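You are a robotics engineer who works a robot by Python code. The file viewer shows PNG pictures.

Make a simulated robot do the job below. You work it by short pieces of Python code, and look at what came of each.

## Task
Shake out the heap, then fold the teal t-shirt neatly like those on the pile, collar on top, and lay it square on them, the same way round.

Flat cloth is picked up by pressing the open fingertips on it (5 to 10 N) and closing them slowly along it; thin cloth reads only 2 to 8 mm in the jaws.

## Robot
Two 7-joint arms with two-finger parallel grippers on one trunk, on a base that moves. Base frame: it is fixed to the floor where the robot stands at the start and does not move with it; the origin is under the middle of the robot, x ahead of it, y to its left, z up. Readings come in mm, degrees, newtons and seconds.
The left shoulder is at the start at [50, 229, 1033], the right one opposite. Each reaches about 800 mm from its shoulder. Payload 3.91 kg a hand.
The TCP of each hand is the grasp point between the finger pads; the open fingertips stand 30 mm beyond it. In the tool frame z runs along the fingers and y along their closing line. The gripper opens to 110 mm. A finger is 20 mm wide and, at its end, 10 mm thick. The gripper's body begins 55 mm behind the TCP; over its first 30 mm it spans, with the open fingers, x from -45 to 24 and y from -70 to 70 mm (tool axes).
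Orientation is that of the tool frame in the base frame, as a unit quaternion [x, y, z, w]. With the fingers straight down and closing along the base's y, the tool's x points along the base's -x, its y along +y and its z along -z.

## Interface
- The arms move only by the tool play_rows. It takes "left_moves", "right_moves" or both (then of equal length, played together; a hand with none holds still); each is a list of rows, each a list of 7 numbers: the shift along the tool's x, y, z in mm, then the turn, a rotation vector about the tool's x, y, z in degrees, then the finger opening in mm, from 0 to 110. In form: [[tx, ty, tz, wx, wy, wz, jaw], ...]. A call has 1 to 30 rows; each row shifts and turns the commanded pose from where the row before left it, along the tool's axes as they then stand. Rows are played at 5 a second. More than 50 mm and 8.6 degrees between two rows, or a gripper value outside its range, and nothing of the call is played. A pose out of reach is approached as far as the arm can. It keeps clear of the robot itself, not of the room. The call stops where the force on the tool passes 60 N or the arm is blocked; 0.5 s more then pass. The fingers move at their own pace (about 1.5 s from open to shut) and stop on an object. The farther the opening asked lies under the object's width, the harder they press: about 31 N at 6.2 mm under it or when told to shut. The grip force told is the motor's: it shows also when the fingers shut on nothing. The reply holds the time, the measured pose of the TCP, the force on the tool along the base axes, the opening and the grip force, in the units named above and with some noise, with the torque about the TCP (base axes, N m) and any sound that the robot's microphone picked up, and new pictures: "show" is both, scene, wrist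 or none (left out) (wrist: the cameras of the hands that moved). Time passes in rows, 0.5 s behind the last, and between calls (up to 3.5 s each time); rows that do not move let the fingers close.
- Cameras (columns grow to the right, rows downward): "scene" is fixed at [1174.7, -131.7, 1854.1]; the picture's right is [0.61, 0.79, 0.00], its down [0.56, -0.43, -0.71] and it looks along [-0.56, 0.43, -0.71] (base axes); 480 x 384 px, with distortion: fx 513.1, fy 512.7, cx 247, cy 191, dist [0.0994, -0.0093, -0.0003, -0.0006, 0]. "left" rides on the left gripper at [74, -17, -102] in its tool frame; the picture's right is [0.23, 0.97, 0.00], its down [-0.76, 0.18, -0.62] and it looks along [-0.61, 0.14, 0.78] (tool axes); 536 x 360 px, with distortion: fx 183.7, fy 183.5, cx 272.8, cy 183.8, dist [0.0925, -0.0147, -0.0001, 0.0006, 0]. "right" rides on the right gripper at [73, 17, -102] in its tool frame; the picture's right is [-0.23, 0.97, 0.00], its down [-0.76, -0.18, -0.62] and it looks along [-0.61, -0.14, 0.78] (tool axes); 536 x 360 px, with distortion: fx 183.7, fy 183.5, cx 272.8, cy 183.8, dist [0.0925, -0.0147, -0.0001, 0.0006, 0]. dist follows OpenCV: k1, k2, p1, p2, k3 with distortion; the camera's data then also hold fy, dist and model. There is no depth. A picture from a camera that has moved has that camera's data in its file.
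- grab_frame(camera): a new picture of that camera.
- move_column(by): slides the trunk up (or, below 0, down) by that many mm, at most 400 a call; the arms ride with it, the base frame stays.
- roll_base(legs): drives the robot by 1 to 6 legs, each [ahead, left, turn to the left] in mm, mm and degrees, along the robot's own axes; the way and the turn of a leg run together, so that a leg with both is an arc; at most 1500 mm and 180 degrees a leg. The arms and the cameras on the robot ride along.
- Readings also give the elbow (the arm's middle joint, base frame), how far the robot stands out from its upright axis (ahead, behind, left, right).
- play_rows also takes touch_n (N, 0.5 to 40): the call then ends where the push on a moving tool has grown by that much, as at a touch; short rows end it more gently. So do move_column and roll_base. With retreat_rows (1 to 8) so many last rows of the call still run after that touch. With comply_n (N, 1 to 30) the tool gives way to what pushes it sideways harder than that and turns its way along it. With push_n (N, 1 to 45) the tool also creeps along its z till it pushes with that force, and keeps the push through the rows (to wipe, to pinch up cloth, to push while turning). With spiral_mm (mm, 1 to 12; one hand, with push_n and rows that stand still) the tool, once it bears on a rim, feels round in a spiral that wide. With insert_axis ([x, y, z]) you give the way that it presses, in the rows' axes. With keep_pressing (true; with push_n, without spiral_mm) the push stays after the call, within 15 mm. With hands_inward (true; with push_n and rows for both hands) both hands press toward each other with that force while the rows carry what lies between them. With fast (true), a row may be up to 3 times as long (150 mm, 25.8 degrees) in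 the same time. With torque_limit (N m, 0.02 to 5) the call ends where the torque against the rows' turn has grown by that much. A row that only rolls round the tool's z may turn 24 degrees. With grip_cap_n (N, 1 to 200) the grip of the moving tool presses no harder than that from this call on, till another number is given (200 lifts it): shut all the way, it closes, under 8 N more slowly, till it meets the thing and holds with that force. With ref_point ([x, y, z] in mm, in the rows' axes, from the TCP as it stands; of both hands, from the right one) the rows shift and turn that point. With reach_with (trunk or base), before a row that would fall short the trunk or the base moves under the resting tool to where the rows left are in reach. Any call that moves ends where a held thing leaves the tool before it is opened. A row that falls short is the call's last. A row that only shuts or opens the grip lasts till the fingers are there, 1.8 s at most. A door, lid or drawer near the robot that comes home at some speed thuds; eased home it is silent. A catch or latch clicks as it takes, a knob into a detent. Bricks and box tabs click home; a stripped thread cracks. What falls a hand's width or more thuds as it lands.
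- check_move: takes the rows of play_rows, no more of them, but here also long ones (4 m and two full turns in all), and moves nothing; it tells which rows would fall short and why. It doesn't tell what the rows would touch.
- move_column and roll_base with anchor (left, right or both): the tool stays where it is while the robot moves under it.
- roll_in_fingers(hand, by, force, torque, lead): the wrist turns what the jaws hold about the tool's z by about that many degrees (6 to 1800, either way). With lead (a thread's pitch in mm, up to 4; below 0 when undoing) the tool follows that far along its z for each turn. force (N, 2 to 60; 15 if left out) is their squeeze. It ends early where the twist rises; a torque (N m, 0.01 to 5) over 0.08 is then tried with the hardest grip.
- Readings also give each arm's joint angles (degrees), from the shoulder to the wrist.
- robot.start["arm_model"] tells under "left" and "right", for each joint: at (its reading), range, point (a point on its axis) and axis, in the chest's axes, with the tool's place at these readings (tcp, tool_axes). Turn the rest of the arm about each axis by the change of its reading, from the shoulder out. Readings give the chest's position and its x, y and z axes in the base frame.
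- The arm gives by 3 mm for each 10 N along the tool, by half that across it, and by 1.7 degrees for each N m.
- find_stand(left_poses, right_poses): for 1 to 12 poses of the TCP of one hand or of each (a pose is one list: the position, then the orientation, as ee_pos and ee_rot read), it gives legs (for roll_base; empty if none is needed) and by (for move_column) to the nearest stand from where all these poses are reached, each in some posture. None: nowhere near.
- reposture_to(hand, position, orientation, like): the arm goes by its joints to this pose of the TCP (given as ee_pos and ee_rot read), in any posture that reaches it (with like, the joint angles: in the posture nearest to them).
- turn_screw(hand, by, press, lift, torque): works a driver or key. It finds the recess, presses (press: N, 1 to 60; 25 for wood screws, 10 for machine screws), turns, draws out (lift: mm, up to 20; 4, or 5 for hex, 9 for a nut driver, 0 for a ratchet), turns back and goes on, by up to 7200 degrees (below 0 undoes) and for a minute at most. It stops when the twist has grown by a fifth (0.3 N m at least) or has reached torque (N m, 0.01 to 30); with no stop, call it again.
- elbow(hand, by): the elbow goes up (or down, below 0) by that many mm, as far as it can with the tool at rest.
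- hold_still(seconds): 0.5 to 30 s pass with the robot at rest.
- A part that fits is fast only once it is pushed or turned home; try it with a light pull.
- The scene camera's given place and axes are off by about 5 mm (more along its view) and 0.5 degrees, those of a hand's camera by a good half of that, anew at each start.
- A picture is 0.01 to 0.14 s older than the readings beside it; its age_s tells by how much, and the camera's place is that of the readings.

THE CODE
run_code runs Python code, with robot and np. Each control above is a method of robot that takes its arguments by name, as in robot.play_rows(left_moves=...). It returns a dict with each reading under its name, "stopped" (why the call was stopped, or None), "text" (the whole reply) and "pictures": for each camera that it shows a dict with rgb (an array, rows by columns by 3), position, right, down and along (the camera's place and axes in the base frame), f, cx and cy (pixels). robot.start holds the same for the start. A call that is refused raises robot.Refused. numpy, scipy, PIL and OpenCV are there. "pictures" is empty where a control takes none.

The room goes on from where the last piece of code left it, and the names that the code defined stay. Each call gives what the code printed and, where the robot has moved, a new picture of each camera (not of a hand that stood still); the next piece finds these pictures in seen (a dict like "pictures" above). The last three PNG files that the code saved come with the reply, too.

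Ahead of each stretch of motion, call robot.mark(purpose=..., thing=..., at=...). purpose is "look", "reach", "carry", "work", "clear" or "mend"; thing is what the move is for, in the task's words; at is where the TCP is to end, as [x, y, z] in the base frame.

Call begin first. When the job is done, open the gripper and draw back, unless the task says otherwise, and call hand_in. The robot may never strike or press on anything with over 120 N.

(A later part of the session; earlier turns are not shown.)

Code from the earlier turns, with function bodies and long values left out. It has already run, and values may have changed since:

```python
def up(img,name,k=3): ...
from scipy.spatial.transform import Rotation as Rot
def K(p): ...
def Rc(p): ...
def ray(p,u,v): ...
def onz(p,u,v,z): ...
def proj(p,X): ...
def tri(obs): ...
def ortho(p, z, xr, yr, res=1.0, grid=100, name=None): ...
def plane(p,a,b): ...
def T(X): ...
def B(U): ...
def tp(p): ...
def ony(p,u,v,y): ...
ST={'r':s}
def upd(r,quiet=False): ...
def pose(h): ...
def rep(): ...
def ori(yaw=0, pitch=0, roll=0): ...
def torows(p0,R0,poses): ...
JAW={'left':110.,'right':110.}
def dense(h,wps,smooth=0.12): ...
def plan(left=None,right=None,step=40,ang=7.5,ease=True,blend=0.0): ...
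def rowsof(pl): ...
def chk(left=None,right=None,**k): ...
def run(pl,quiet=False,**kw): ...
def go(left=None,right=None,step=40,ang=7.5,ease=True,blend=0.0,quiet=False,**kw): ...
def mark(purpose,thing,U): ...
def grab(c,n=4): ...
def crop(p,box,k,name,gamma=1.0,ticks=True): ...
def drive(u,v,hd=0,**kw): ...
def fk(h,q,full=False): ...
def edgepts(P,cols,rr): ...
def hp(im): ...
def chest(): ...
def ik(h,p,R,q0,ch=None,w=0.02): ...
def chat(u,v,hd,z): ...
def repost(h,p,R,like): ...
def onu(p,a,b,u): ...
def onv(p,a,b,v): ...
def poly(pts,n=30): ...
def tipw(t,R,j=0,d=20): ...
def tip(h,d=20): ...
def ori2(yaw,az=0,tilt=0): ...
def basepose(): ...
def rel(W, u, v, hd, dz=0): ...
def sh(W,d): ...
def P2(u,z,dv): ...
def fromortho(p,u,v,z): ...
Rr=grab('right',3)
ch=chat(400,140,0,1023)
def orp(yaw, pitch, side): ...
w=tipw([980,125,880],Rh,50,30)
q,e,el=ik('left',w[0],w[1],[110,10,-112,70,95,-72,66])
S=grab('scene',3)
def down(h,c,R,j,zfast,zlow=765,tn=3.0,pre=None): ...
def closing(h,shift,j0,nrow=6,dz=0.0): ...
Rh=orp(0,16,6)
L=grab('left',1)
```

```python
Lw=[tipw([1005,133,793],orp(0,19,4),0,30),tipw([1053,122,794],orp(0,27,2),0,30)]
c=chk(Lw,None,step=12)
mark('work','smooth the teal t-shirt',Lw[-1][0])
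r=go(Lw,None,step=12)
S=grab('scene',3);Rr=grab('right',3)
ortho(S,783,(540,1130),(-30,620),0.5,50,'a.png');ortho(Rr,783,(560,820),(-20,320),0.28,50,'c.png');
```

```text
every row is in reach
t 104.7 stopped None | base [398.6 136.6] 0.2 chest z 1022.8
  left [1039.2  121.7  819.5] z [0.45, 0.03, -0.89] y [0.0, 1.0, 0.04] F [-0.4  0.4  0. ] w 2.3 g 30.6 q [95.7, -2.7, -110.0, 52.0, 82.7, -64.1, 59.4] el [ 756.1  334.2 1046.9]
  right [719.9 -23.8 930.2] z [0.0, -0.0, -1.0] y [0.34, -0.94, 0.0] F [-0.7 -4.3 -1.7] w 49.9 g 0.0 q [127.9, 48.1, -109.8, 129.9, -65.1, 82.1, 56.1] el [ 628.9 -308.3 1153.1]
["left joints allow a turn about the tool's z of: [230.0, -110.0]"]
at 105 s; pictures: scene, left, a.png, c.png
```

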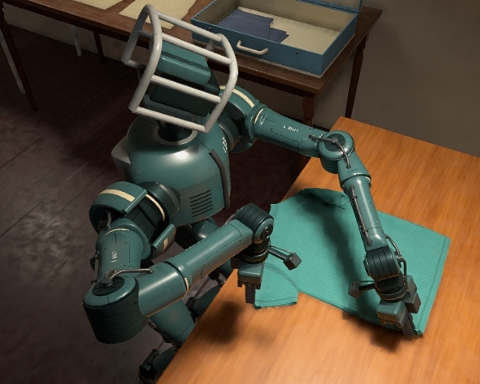

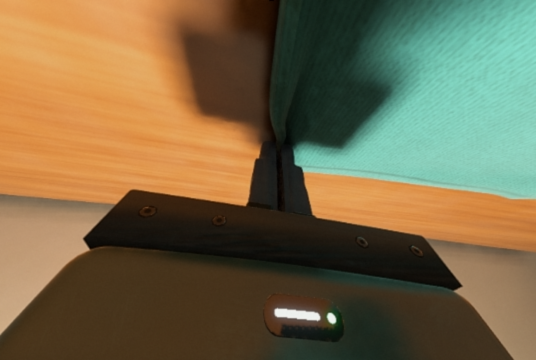

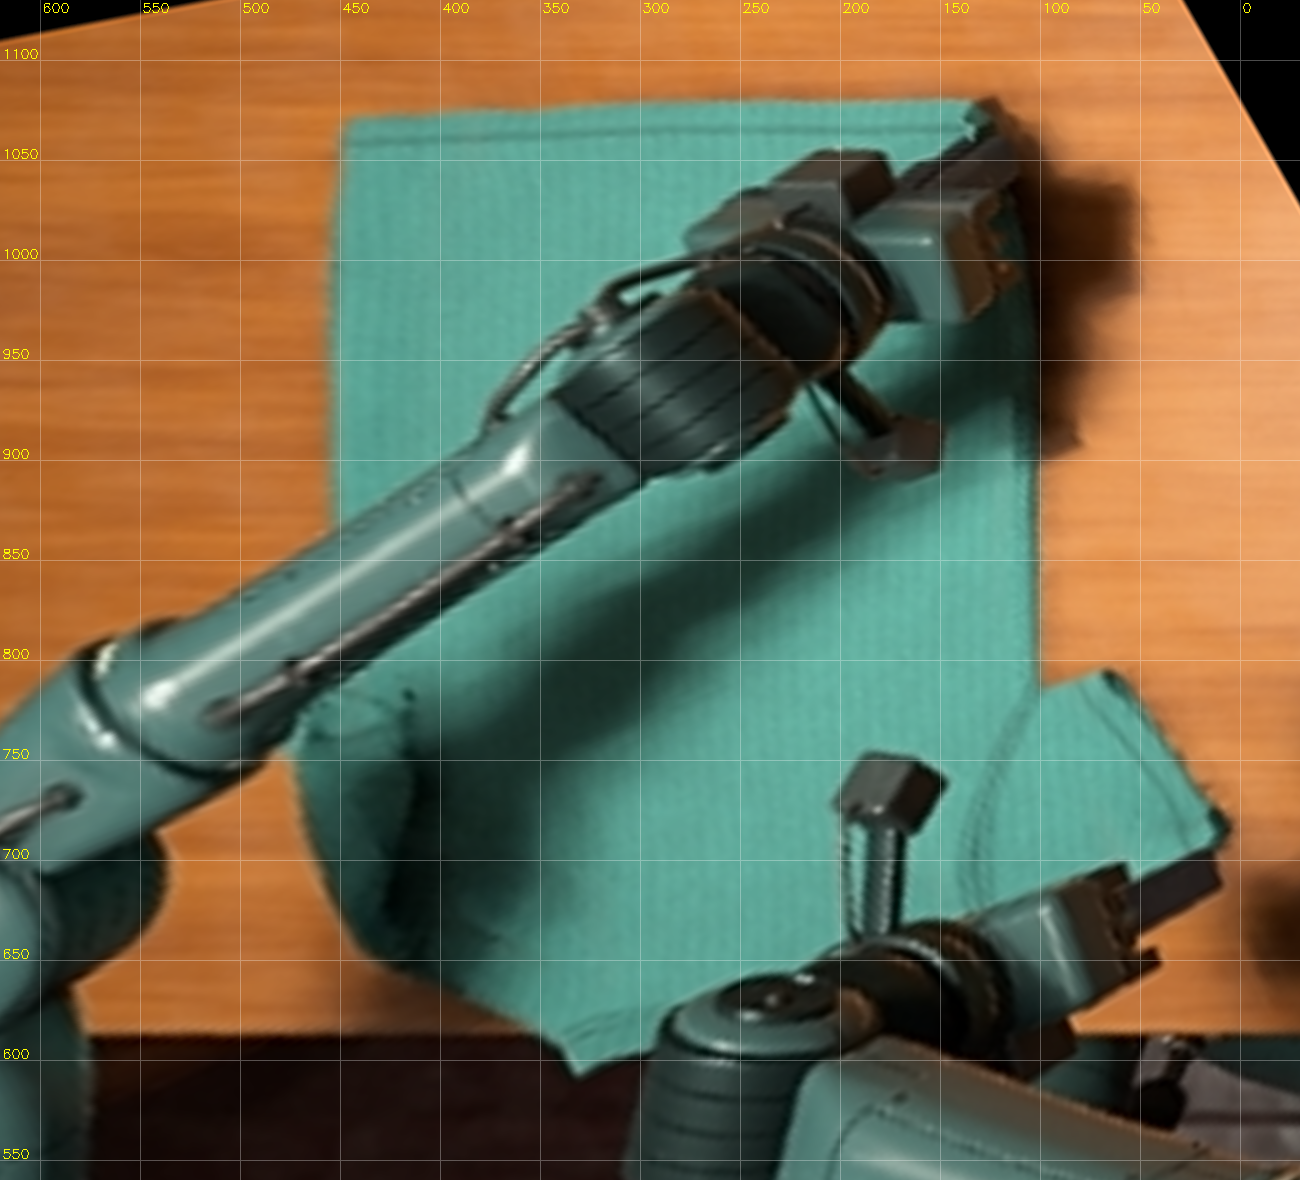

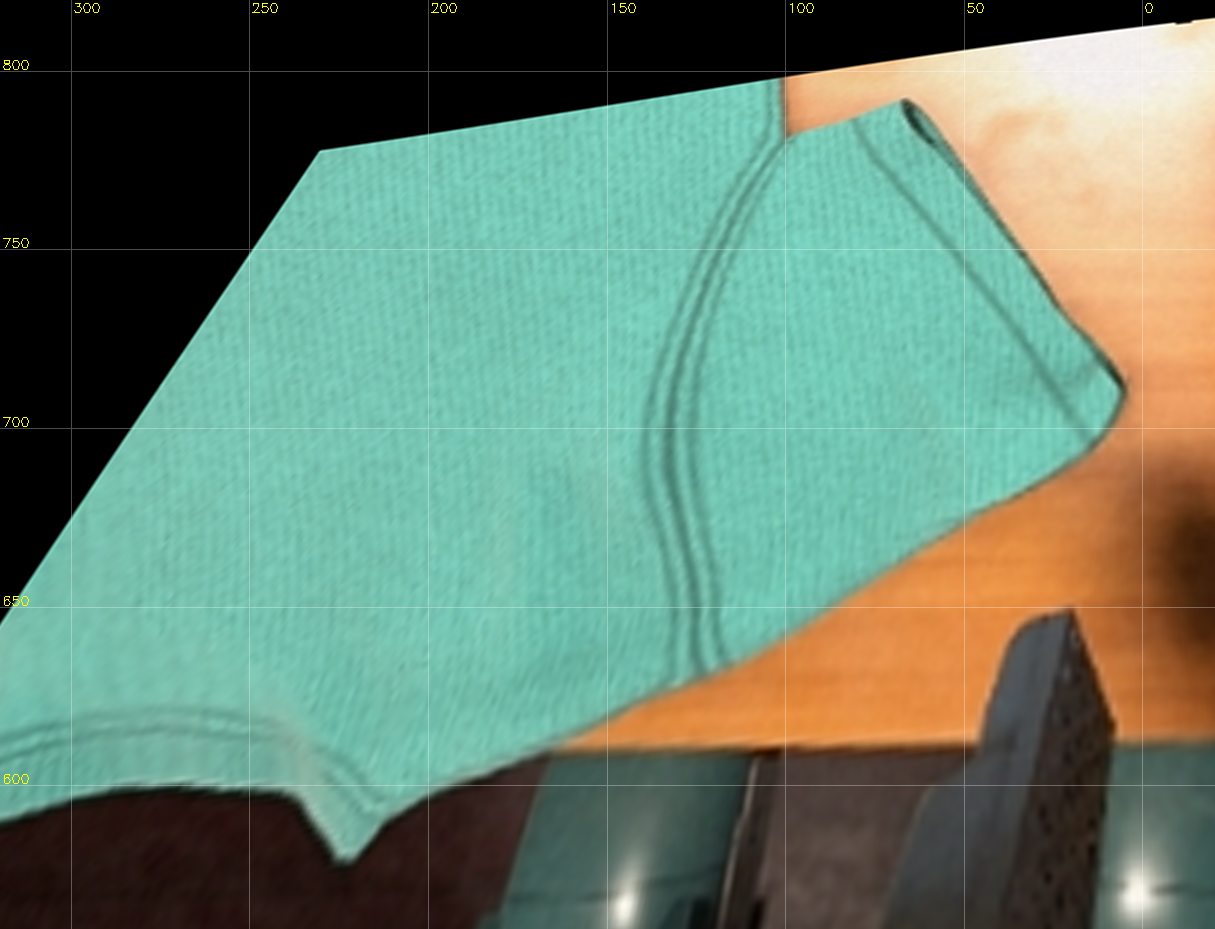

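```python
PS7=S;PR7=Rr
Rs=orp(-160,0,6)
def foldpath(h,t0,t1,hgt,Rfun,N=12,d=30):
    out=[]
    for i in range(1,N+1):
        th=np.pi*i/N; s_=(1-np.cos(th))/2
        t=np.array(t0)*(1-s_)+np.array(t1)*s_+[0,0,hgt*np.sin(th)]
        out.append(tipw(t,Rfun(i/N),0,d))
    return out
Lf=foldpath('left',[1053,122,794],[1053,247,800],42,lambda f:orp(0,27-3*f,2-6*f))
Rf=foldpath('right',[727,30,788],[727,333,802],92,lambda f:orp(-160-35*f,0,6+36*f))
Lc=[tipw([1053,122,794],orp(0,27,2),0,30)]
c=chk(Lc+Lf,[tipw([730,22,788],Rs,36,30)]+Rf)
ch=chest();ql=ST['r']['left_joint angles'];qr=ST['r']['right_joint angles']
for a,b in list(zip(Lf,Rf))[1::2]:
    ql,e1,el=ik('left',a[0],a[1],ql);qr,e2,er=ik('right',b[0],b[1],qr);print(e1,el,e2,er,qr)
```

```text
every row is in reach
0.0 [ 756.   347.5 1059.2] 0.0 [ 672.8 -281.9 1123.7] [ 116.2   41.6 -111.9  130.   -75.7   63.    68.4]
0.0 [ 755.1  372.8 1070. ] 0.0 [ 686.8 -254.4 1139.1] [ 117.4   35.5 -106.3  126.4  -70.2   59.6   77. ]
0.0 [ 752.2  403.5 1075.4] 0.0 [ 711.2 -202.1 1148.4] [ 116.6   24.8 -103.2  120.3  -69.9   53.    88.2]
0.0 [ 747.7  431.8 1074. ] 0.0 [ 731.3 -144.1 1142.7] [ 114.    13.7 -103.5  113.4  -74.2   44.6   99.6]
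0.0 [ 744.   451.2 1066.6] 0.0 [ 744.6 -101.3 1120.1] [ 109.3    5.7 -106.8  108.3  -83.    35.   111.4]
0.0 [ 743.4  458.2 1055.6] 0.0 [ 756.5  -93.8 1072.1] [ 100.4    4.2 -109.9  106.8  -99.5   28.1  125.3]
at 105 s; pictures: scene
```

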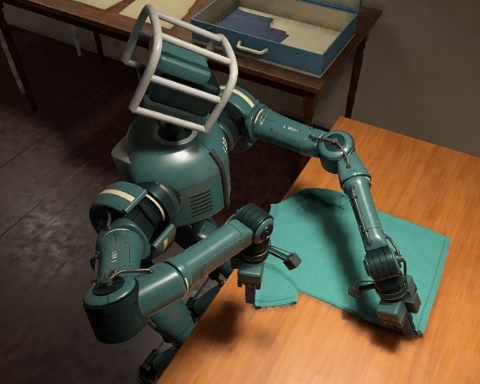

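```python
mark('reach','teal t-shirt right sleeve',[730,27,812])
nn=np.array([-0.34,0.94,0])
r=down('right',[731,30],Rs,38,795,pre=[731,28,835])
Rr=grab('right',1);crop(Rr,(170,60,370,220),5,'a.png',0.9)
r=run({'right':closing('right',12*nn,38)})
Rr=grab('right',1);crop(Rr,(170,60,370,220),5,'b.png',0.9)
```

```text
right touch [731.4  29.5 783.8] stopped in row 7 (right hand): the force [-0.2 -0.2  0.4]
t 110.0 stopped None | base [398.6 136.6] 0.2 chest z 1023.5
  left [1038.9  122.   819.6] z [0.45, 0.03, -0.89] y [0.0, 1.0, 0.04] F [-0.3  0.1  0.1] w 2.3 g 31.0 q [95.7, -2.7, -110.1, 52.1, 82.6, -64.1, 59.5] el [ 756.1  334.2 1046.9]
  right [727.5  37.7 814. ] z [-0.0, 0.1, -0.99] y [0.34, -0.94, -0.1] F [0.  0.3 0.4] w 2.3 g 30.9 q [111.3, 36.7, -116.8, 128.9, -84.6, 63.1, 67.5] el [ 694.9 -261.  1109.1]
["right joints allow a turn about the tool's z of: [120.0, -240.0]"]
at 110 s; pictures: scene, right, a.png, b.png
```

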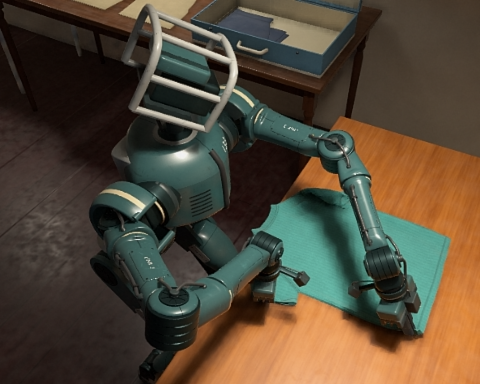

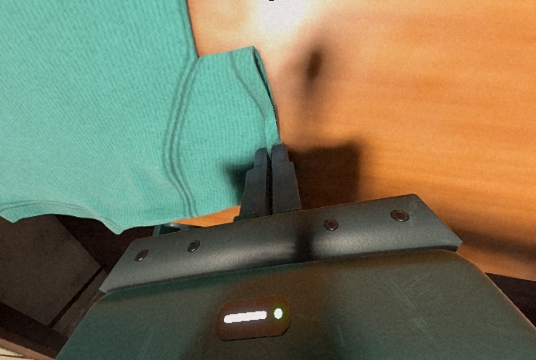

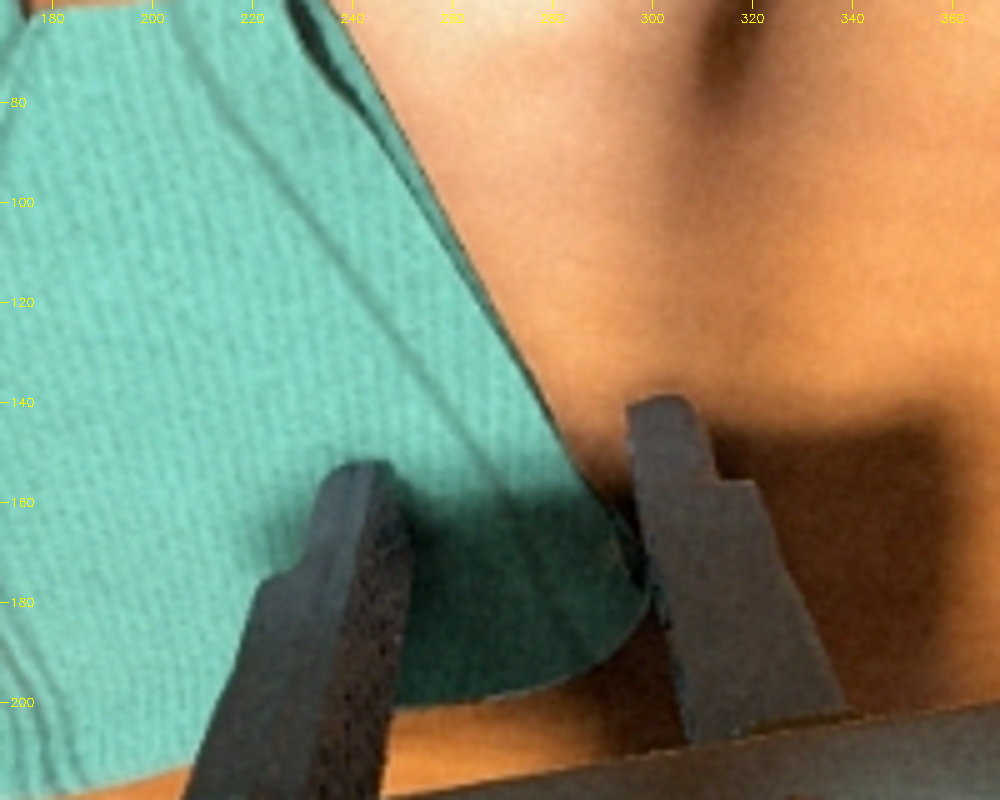

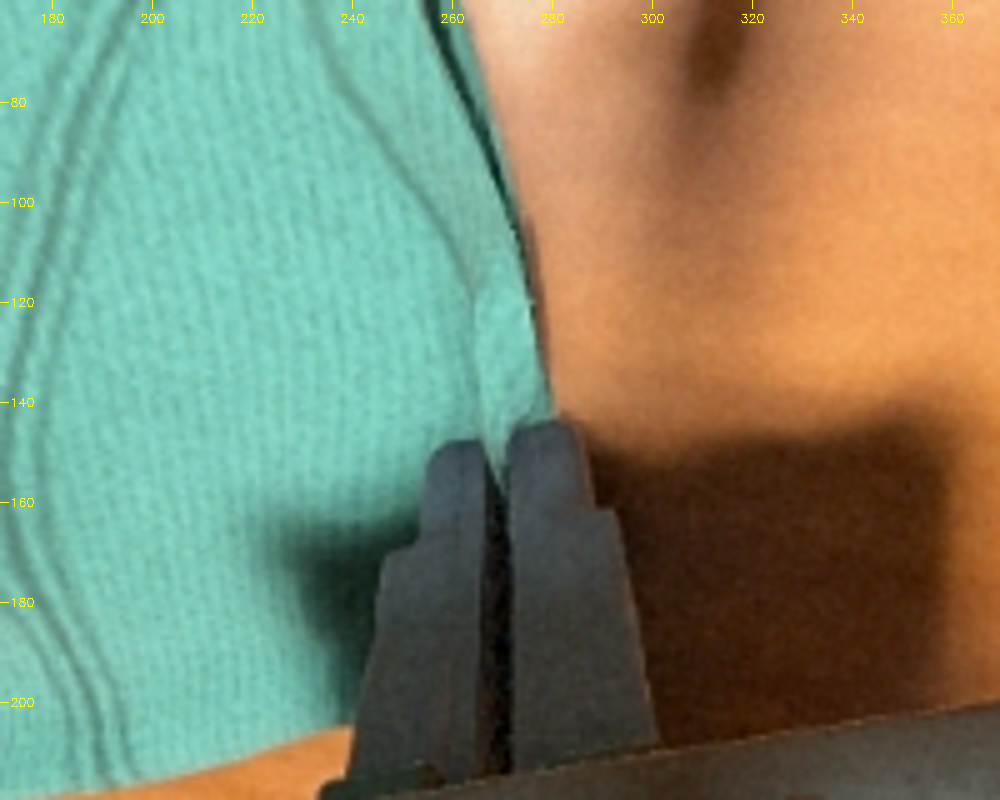

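```python
tr=tip('right',30);tl=tip('left',30)
Lf=foldpath('left',tl,[1053,247,801],42,lambda f:orp(0,27-3*f,2-6*f),N=14)
Rf=foldpath('right',tr,[727,324,803],88,lambda f:orp(-160-35*f,0,6+34*f),N=14)
mark('work','fold the teal t-shirt',Rf[-1][0])
r=run({'left':Lf,'right':Rf})
S=grab('scene',3);Rr=grab('right',2);L=grab('left',2)
ortho(S,790,(540,1130),(-30,620),0.5,50,'a.png');crop(L,(100,0,440,220),4,'b.png',0.8);crop(Rr,(100,0,500,220),3,'c.png',1.0)
```

```text
t 113.3 stopped None | base [398.6 136.6] 0.2 chest z 1023.3
  left [1041.   248.8  828.6] z [0.41, -0.06, -0.91] y [0.0, 1.0, -0.07] F [0.  0.1 0.3] w 2.3 g 30.6 q [97.0, 20.4, -106.8, 68.5, 84.7, -60.4, 52.6] el [ 743.2  458.3 1054. ]
  right [725.6 305.3 826.1] z [-0.0, 0.64, -0.77] y [-0.26, -0.74, -0.62] F [ 0.5  0.4 -1.5] w 2.3 g 31.0 q [104.2, 3.7, -112.2, 107.6, -95.6, 26.9, 124.5] el [ 752.9  -90.8 1092. ]
["left joints allow a turn about the tool's z of: [220.0, -120.0]", "right joints allow a turn about the tool's z of: [50.0, -290.0]"]
at 113 s; pictures: scene, right, left, a.png, b.png, c.png
```

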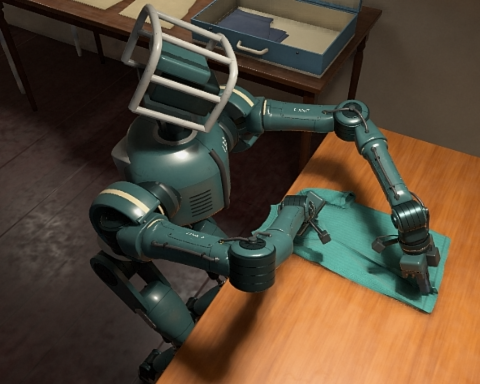

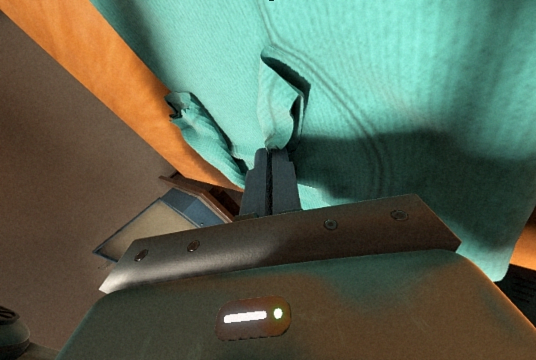

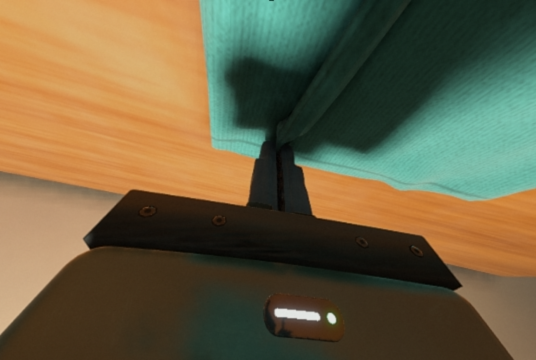

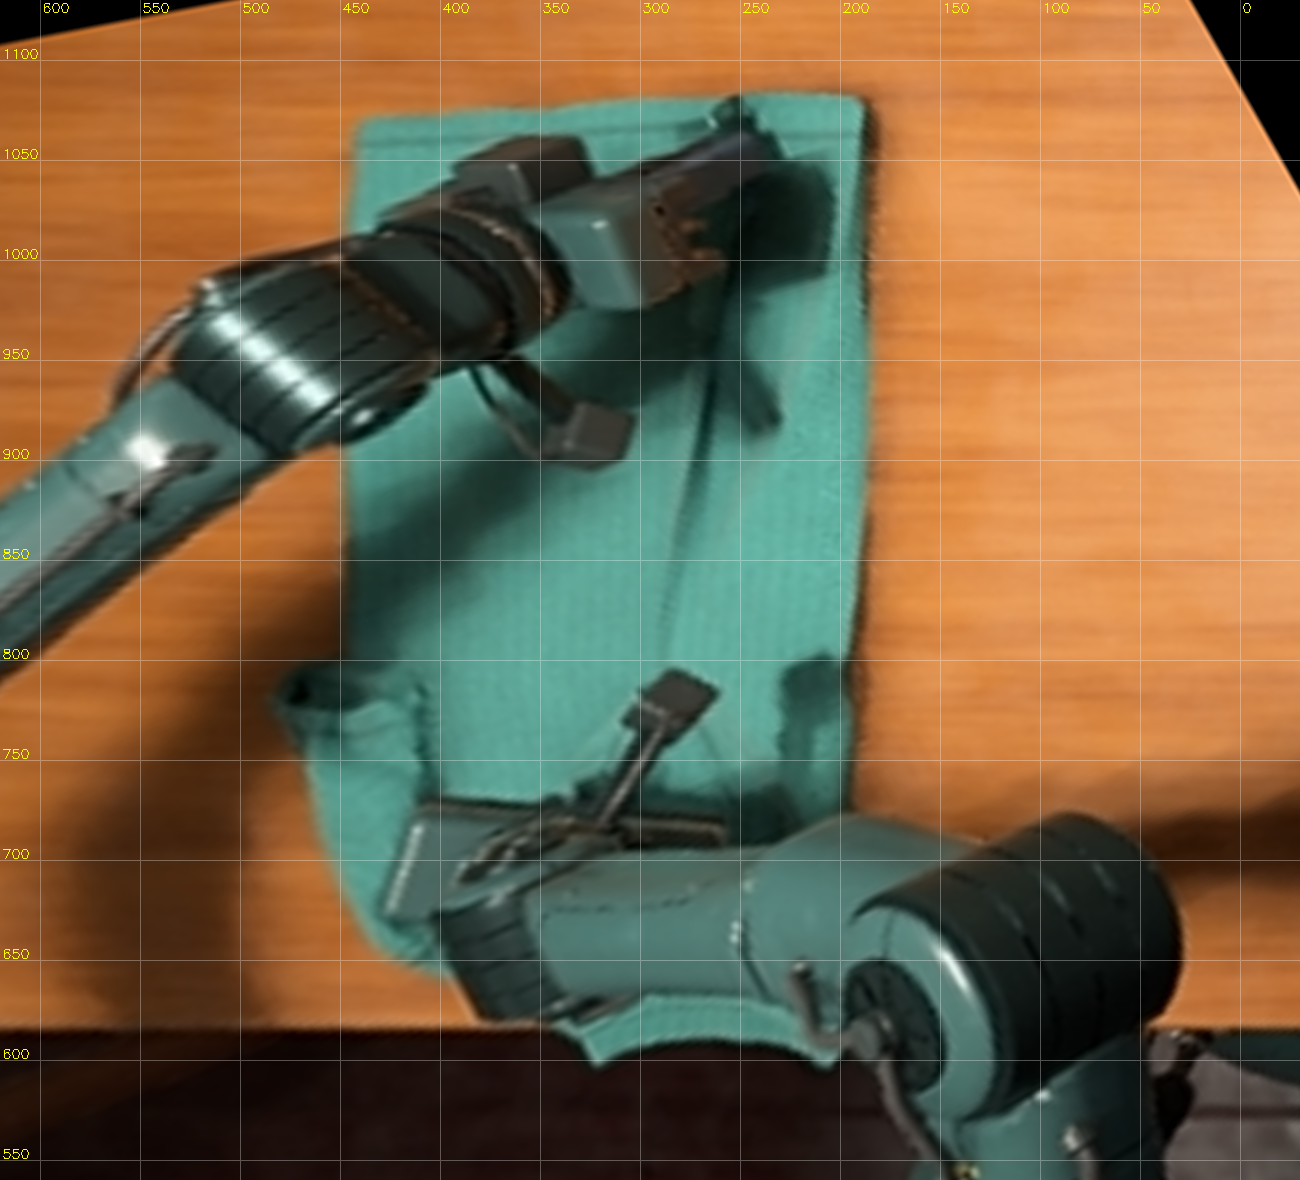

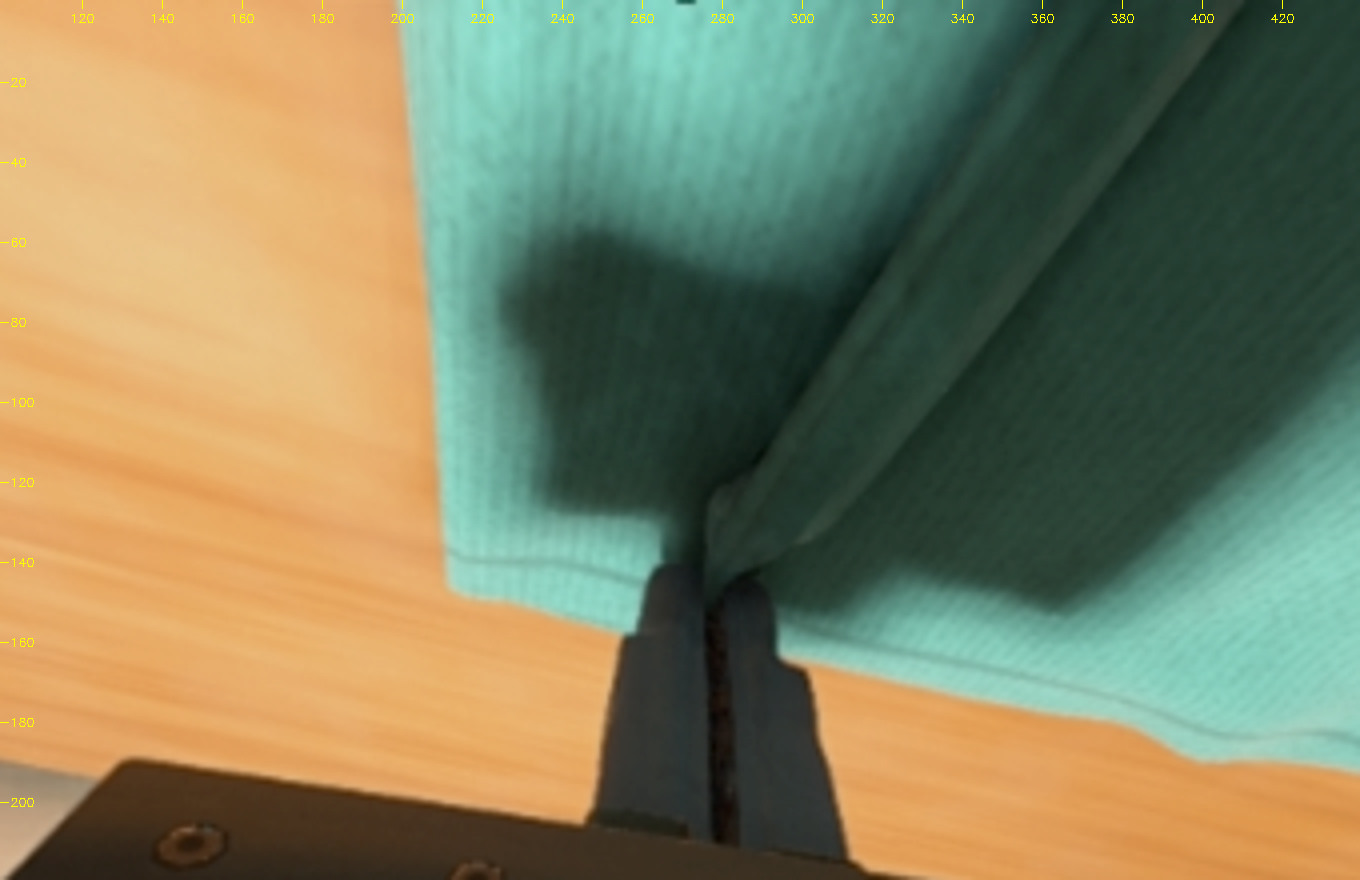

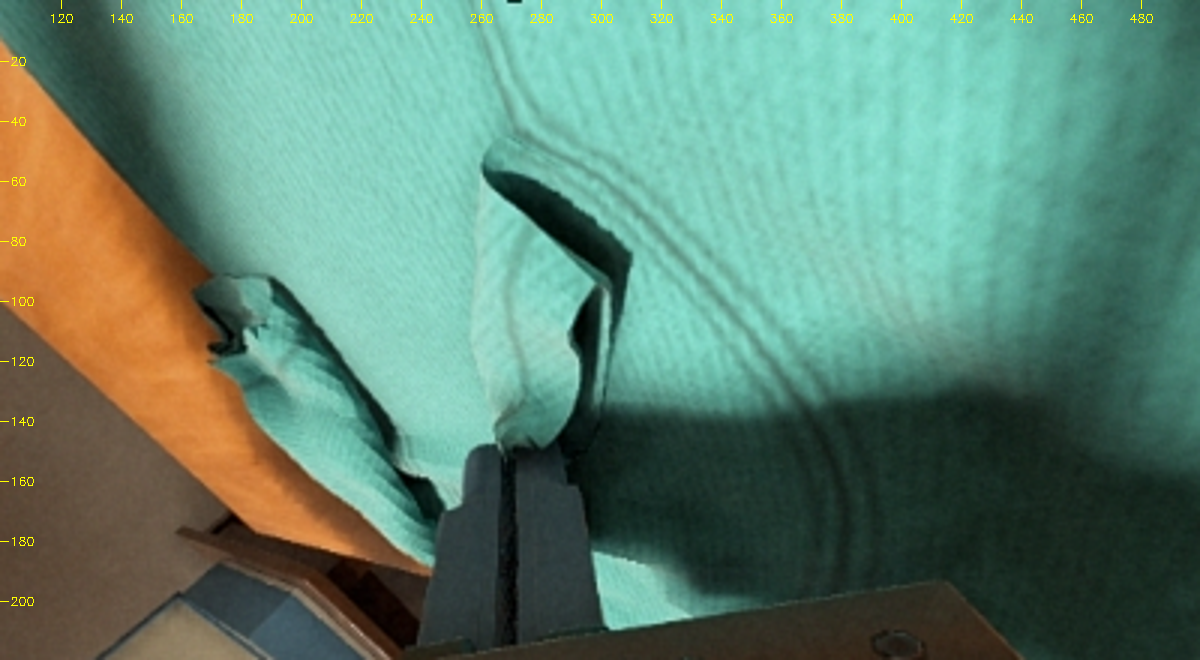

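```python
PS8=S;PR8=Rr;PL8=L
ortho(Rr,792,(560,860),(130,500),0.33,50,'a.png');ortho(L,790,(900,1130),(130,500),0.33,50,'b.png')
crop(S,(255,170,460,325),6,'c.png',1.1)
```

```text
at 113 s; pictures: a.png, b.png, c.png
```

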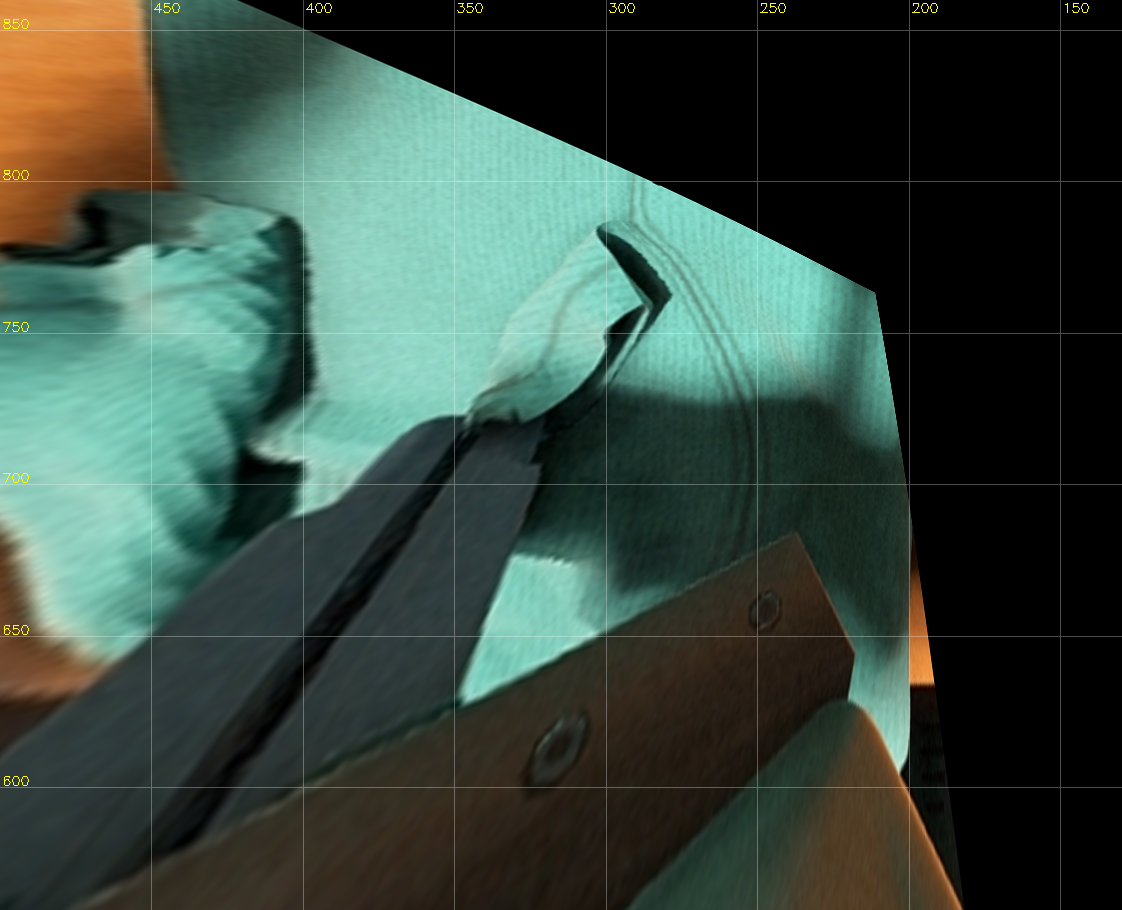

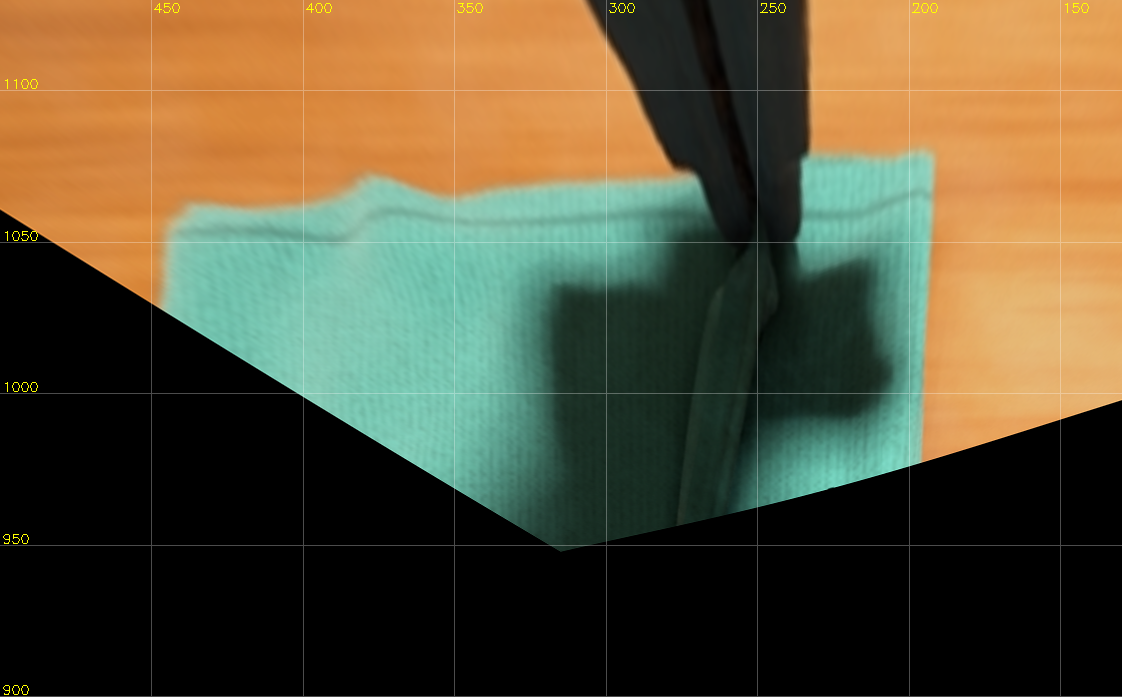

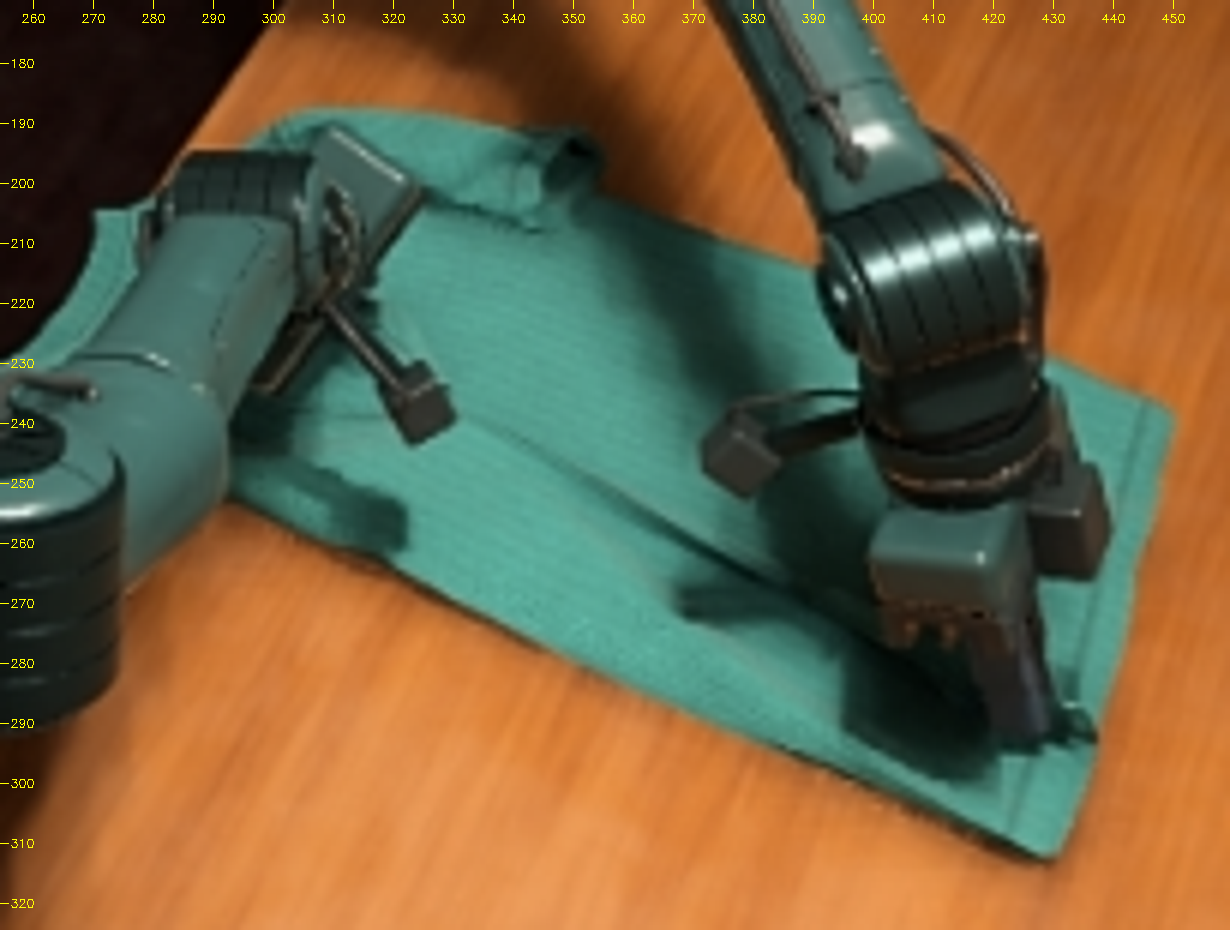

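```python
mark('work','fold the teal t-shirt',[726,270,826])
Rq=lambda sd,yw=-188:orp(yw,0,sd)
Rw=[tipw([727,270,862],Rq(30),0,30),tipw([727,205,892],Rq(20),0,30),tipw([727,170,890],Rq(16),0,30),tipw([727,215,876],Rq(18),0,30),tipw([727,262,845],Rq(22),0,30),tipw([727,287,803],Rq(25),0,30)]
Lw=[tipw([1053,228,826],orp(0,25,-3),0,30),tipw([1053,203,838],orp(0,25,-2),0,30),tipw([1053,188,838],orp(0,25,-1),0,30),tipw([1053,205,833],orp(0,25,-2),0,30),tipw([1053,226,819],orp(0,25,-3),0,30),tipw([1053,234,801],orp(0,25,-4),0,30)]
c=chk(Lw,Rw,step=28,blend=0.6)
if 'every row' in c['text']:
    r=go(Lw,Rw,step=28,blend=0.6)
    S=grab('scene',3);Rr=grab('right',2);L=grab('left',2)
    ortho(Rr,792,(560,860),(130,500),0.33,50,'a.png');ortho(S,790,(540,1130),(100,520),0.5,50,'b.png');ortho(L,790,(900,1130),(130,500),0.4,50,'c.png')
```

```text
every row is in reach
t 116.4 stopped None | base [398.6 136.6] 0.2 chest z 1024.4
  left [1040.   235.8  827.9] z [0.42, -0.06, -0.9] y [0.0, 1.0, -0.07] F [-0.1 -0.4  0. ] w 2.3 g 31.2 q [96.6, 19.1, -106.6, 68.6, 83.6, -60.0, 54.4] el [ 746.   451.6 1053.2]
  right [727.4 273.9 830.4] z [-0.0, 0.43, -0.91] y [-0.14, -0.9, -0.42] F [-0.   0.2 -1. ] w 2.3 g 30.8 q [108.9, 2.3, -110.8, 106.2, -80.7, 41.5, 108.3] el [ 746.   -83.4 1119. ]
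["left joints allow a turn about the tool's z of: [220.0, -120.0]", "right joints allow a turn about the tool's z of: [130.0, -280.0]"]
at 116 s; pictures: scene, right, left, a.png, b.png, c.png
```

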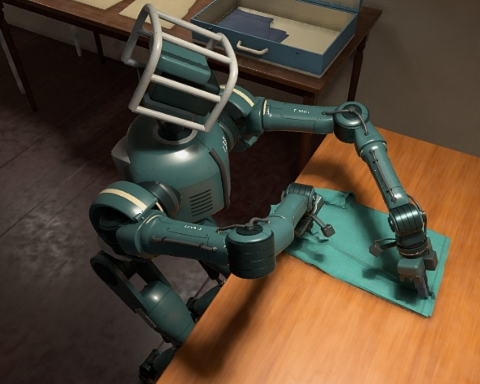

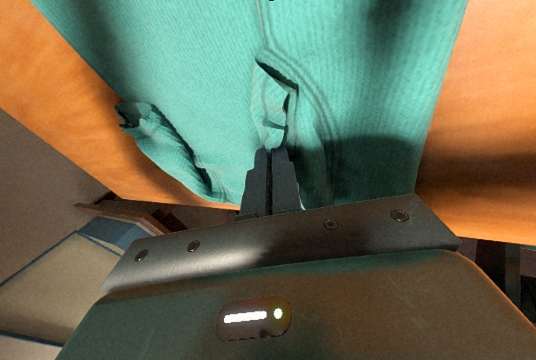

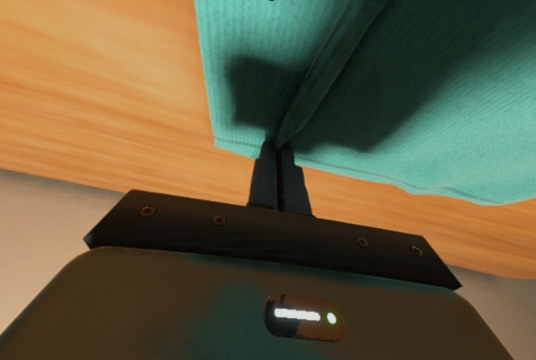

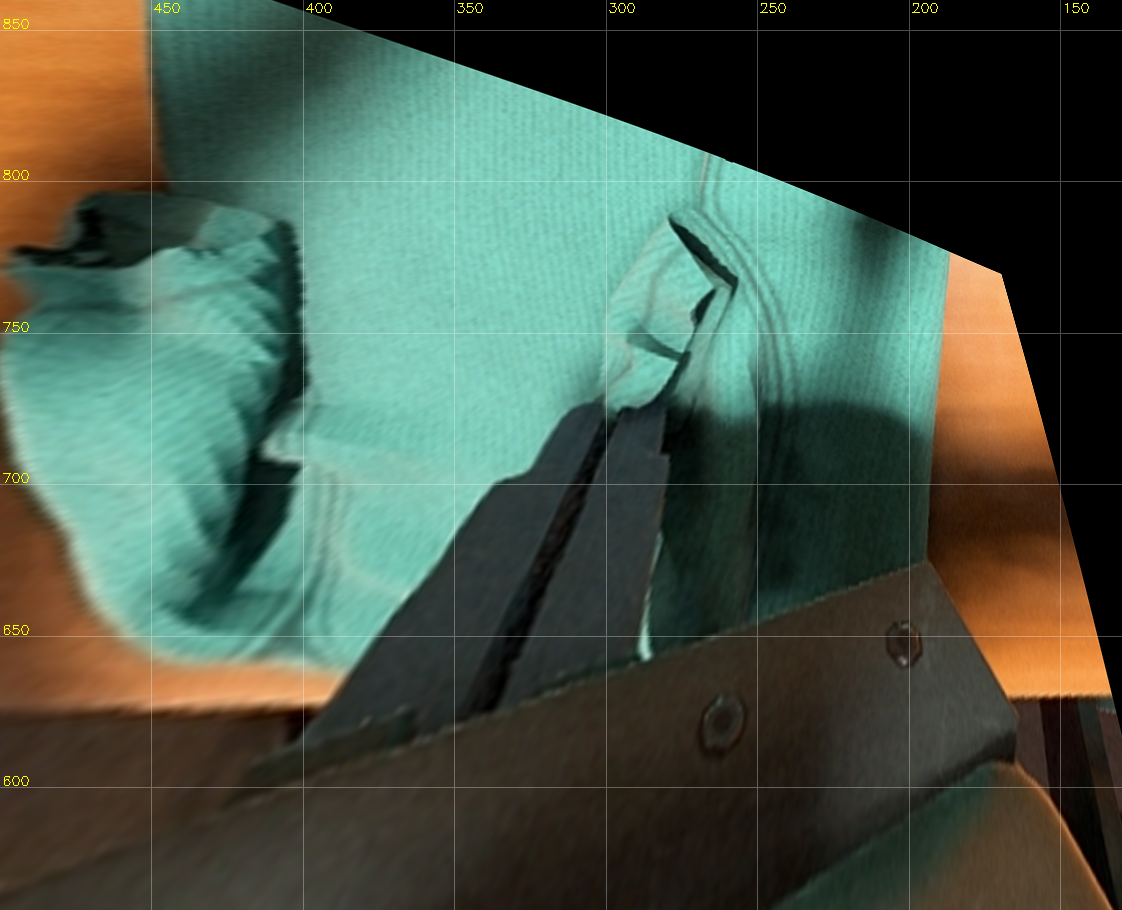

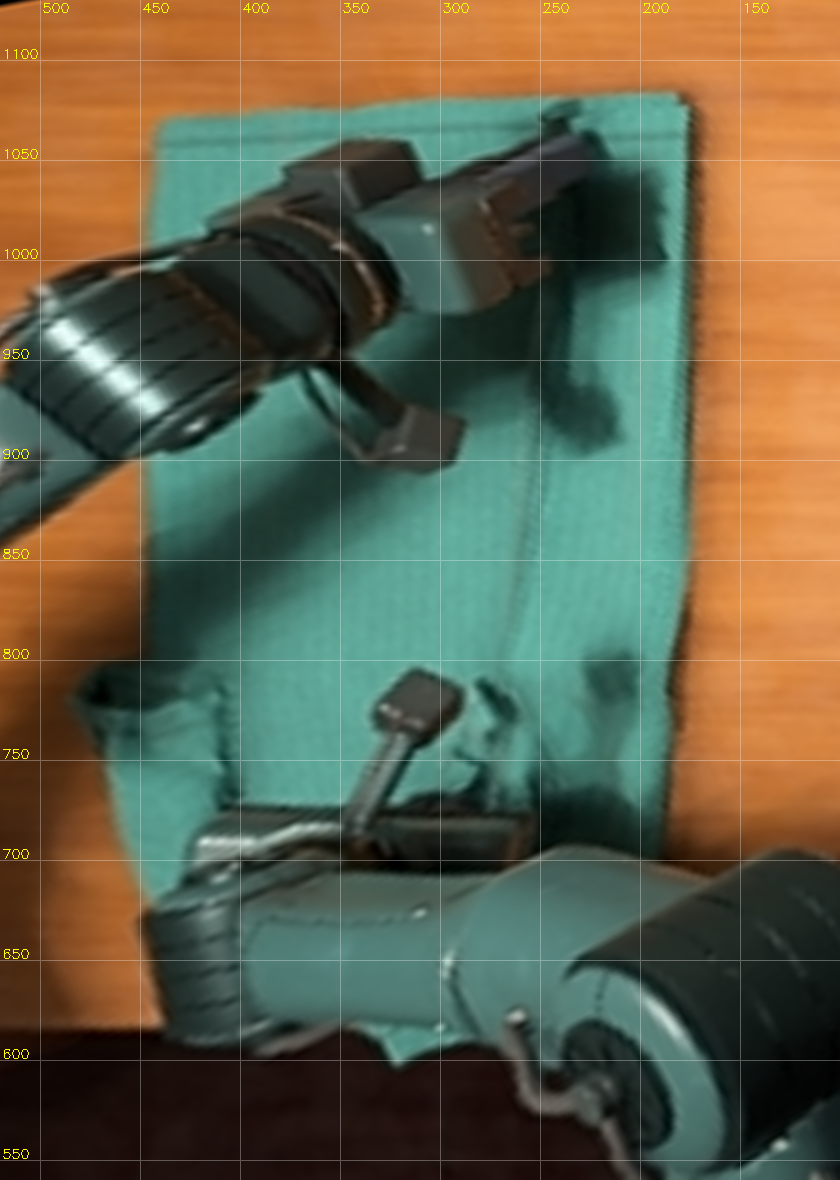

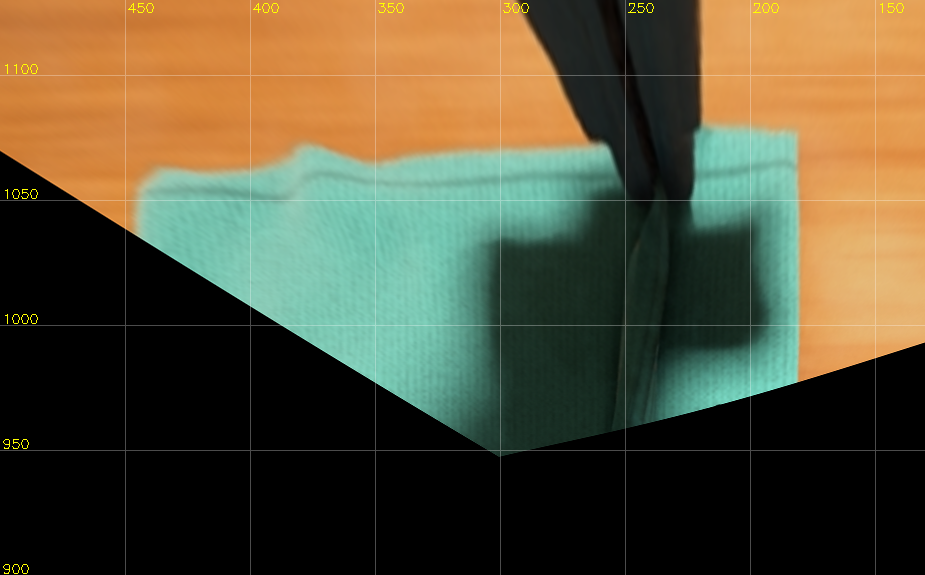

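```python
r=go([tipw([1053,238,799],orp(0,25,-4),0,30)],[tipw([727,304,803],Rq(20),0,30)],step=12,quiet=True)
mark('clear','teal t-shirt',[740,300,940])
r=upd(robot.play_rows(left_moves=[[0,0,0,0,0,0,18]],right_moves=[[0,0,0,0,0,0,18]]),True);JAW['left']=JAW['right']=18
Lw=[tipw([1053,256,802],orp(0,25,-4),18,30),tipw([1050,275,835],orp(0,25,-4),24,30),tipw([960,450,960],orp(0,15,-10),40,30)]
Rw=[tipw([730,340,805],Rq(20),18,30),tipw([735,355,840],Rq(20),24,30),tipw([790,240,940],orp(-180,10,15),40,30)]
c=chk(Lw,Rw,step=35,blend=0.5)
r=go(Lw,Rw,step=35,blend=0.5)
S=grab('scene',3);Rr=grab('right',3);L=grab('left',3)
ortho(Rr,792,(560,900),(130,530),0.35,50,'a.png');ortho(S,790,(540,1130),(100,520),0.5,50,'b.png');ortho(L,790,(800,1130),(130,520),0.4,50,'c.png');
```

```text
every row is in reach
t 120.7 stopped None | base [398.6 136.6] 0.2 chest z 1023.5
  left [950.8 454.6 987.3] z [0.27, -0.17, -0.95] y [-0.0, 0.98, -0.18] F [-0.1 -0.2 -0.1] w 38.2 g 0.0 q [113.8, 53.7, -99.2, 81.5, 103.8, -83.4, 29.5] el [ 631.7  606.  1101.1]
  right [784.9 231.5 968.9] z [0.17, 0.26, -0.95] y [-0.0, -0.96, -0.26] F [0.2 0.8 0.1] w 38.6 g 0.1 q [121.7, 8.1, -99.4, 99.0, -69.0, 66.0, 90.1] el [ 714.9 -114.5 1182.9]
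["left joints allow a turn about the tool's z of: [200.0, -140.0]", "right joints allow a turn about the tool's z of: [140.0, -260.0]"]
at 121 s; pictures: scene, right, left, a.png, b.png, c.png
```

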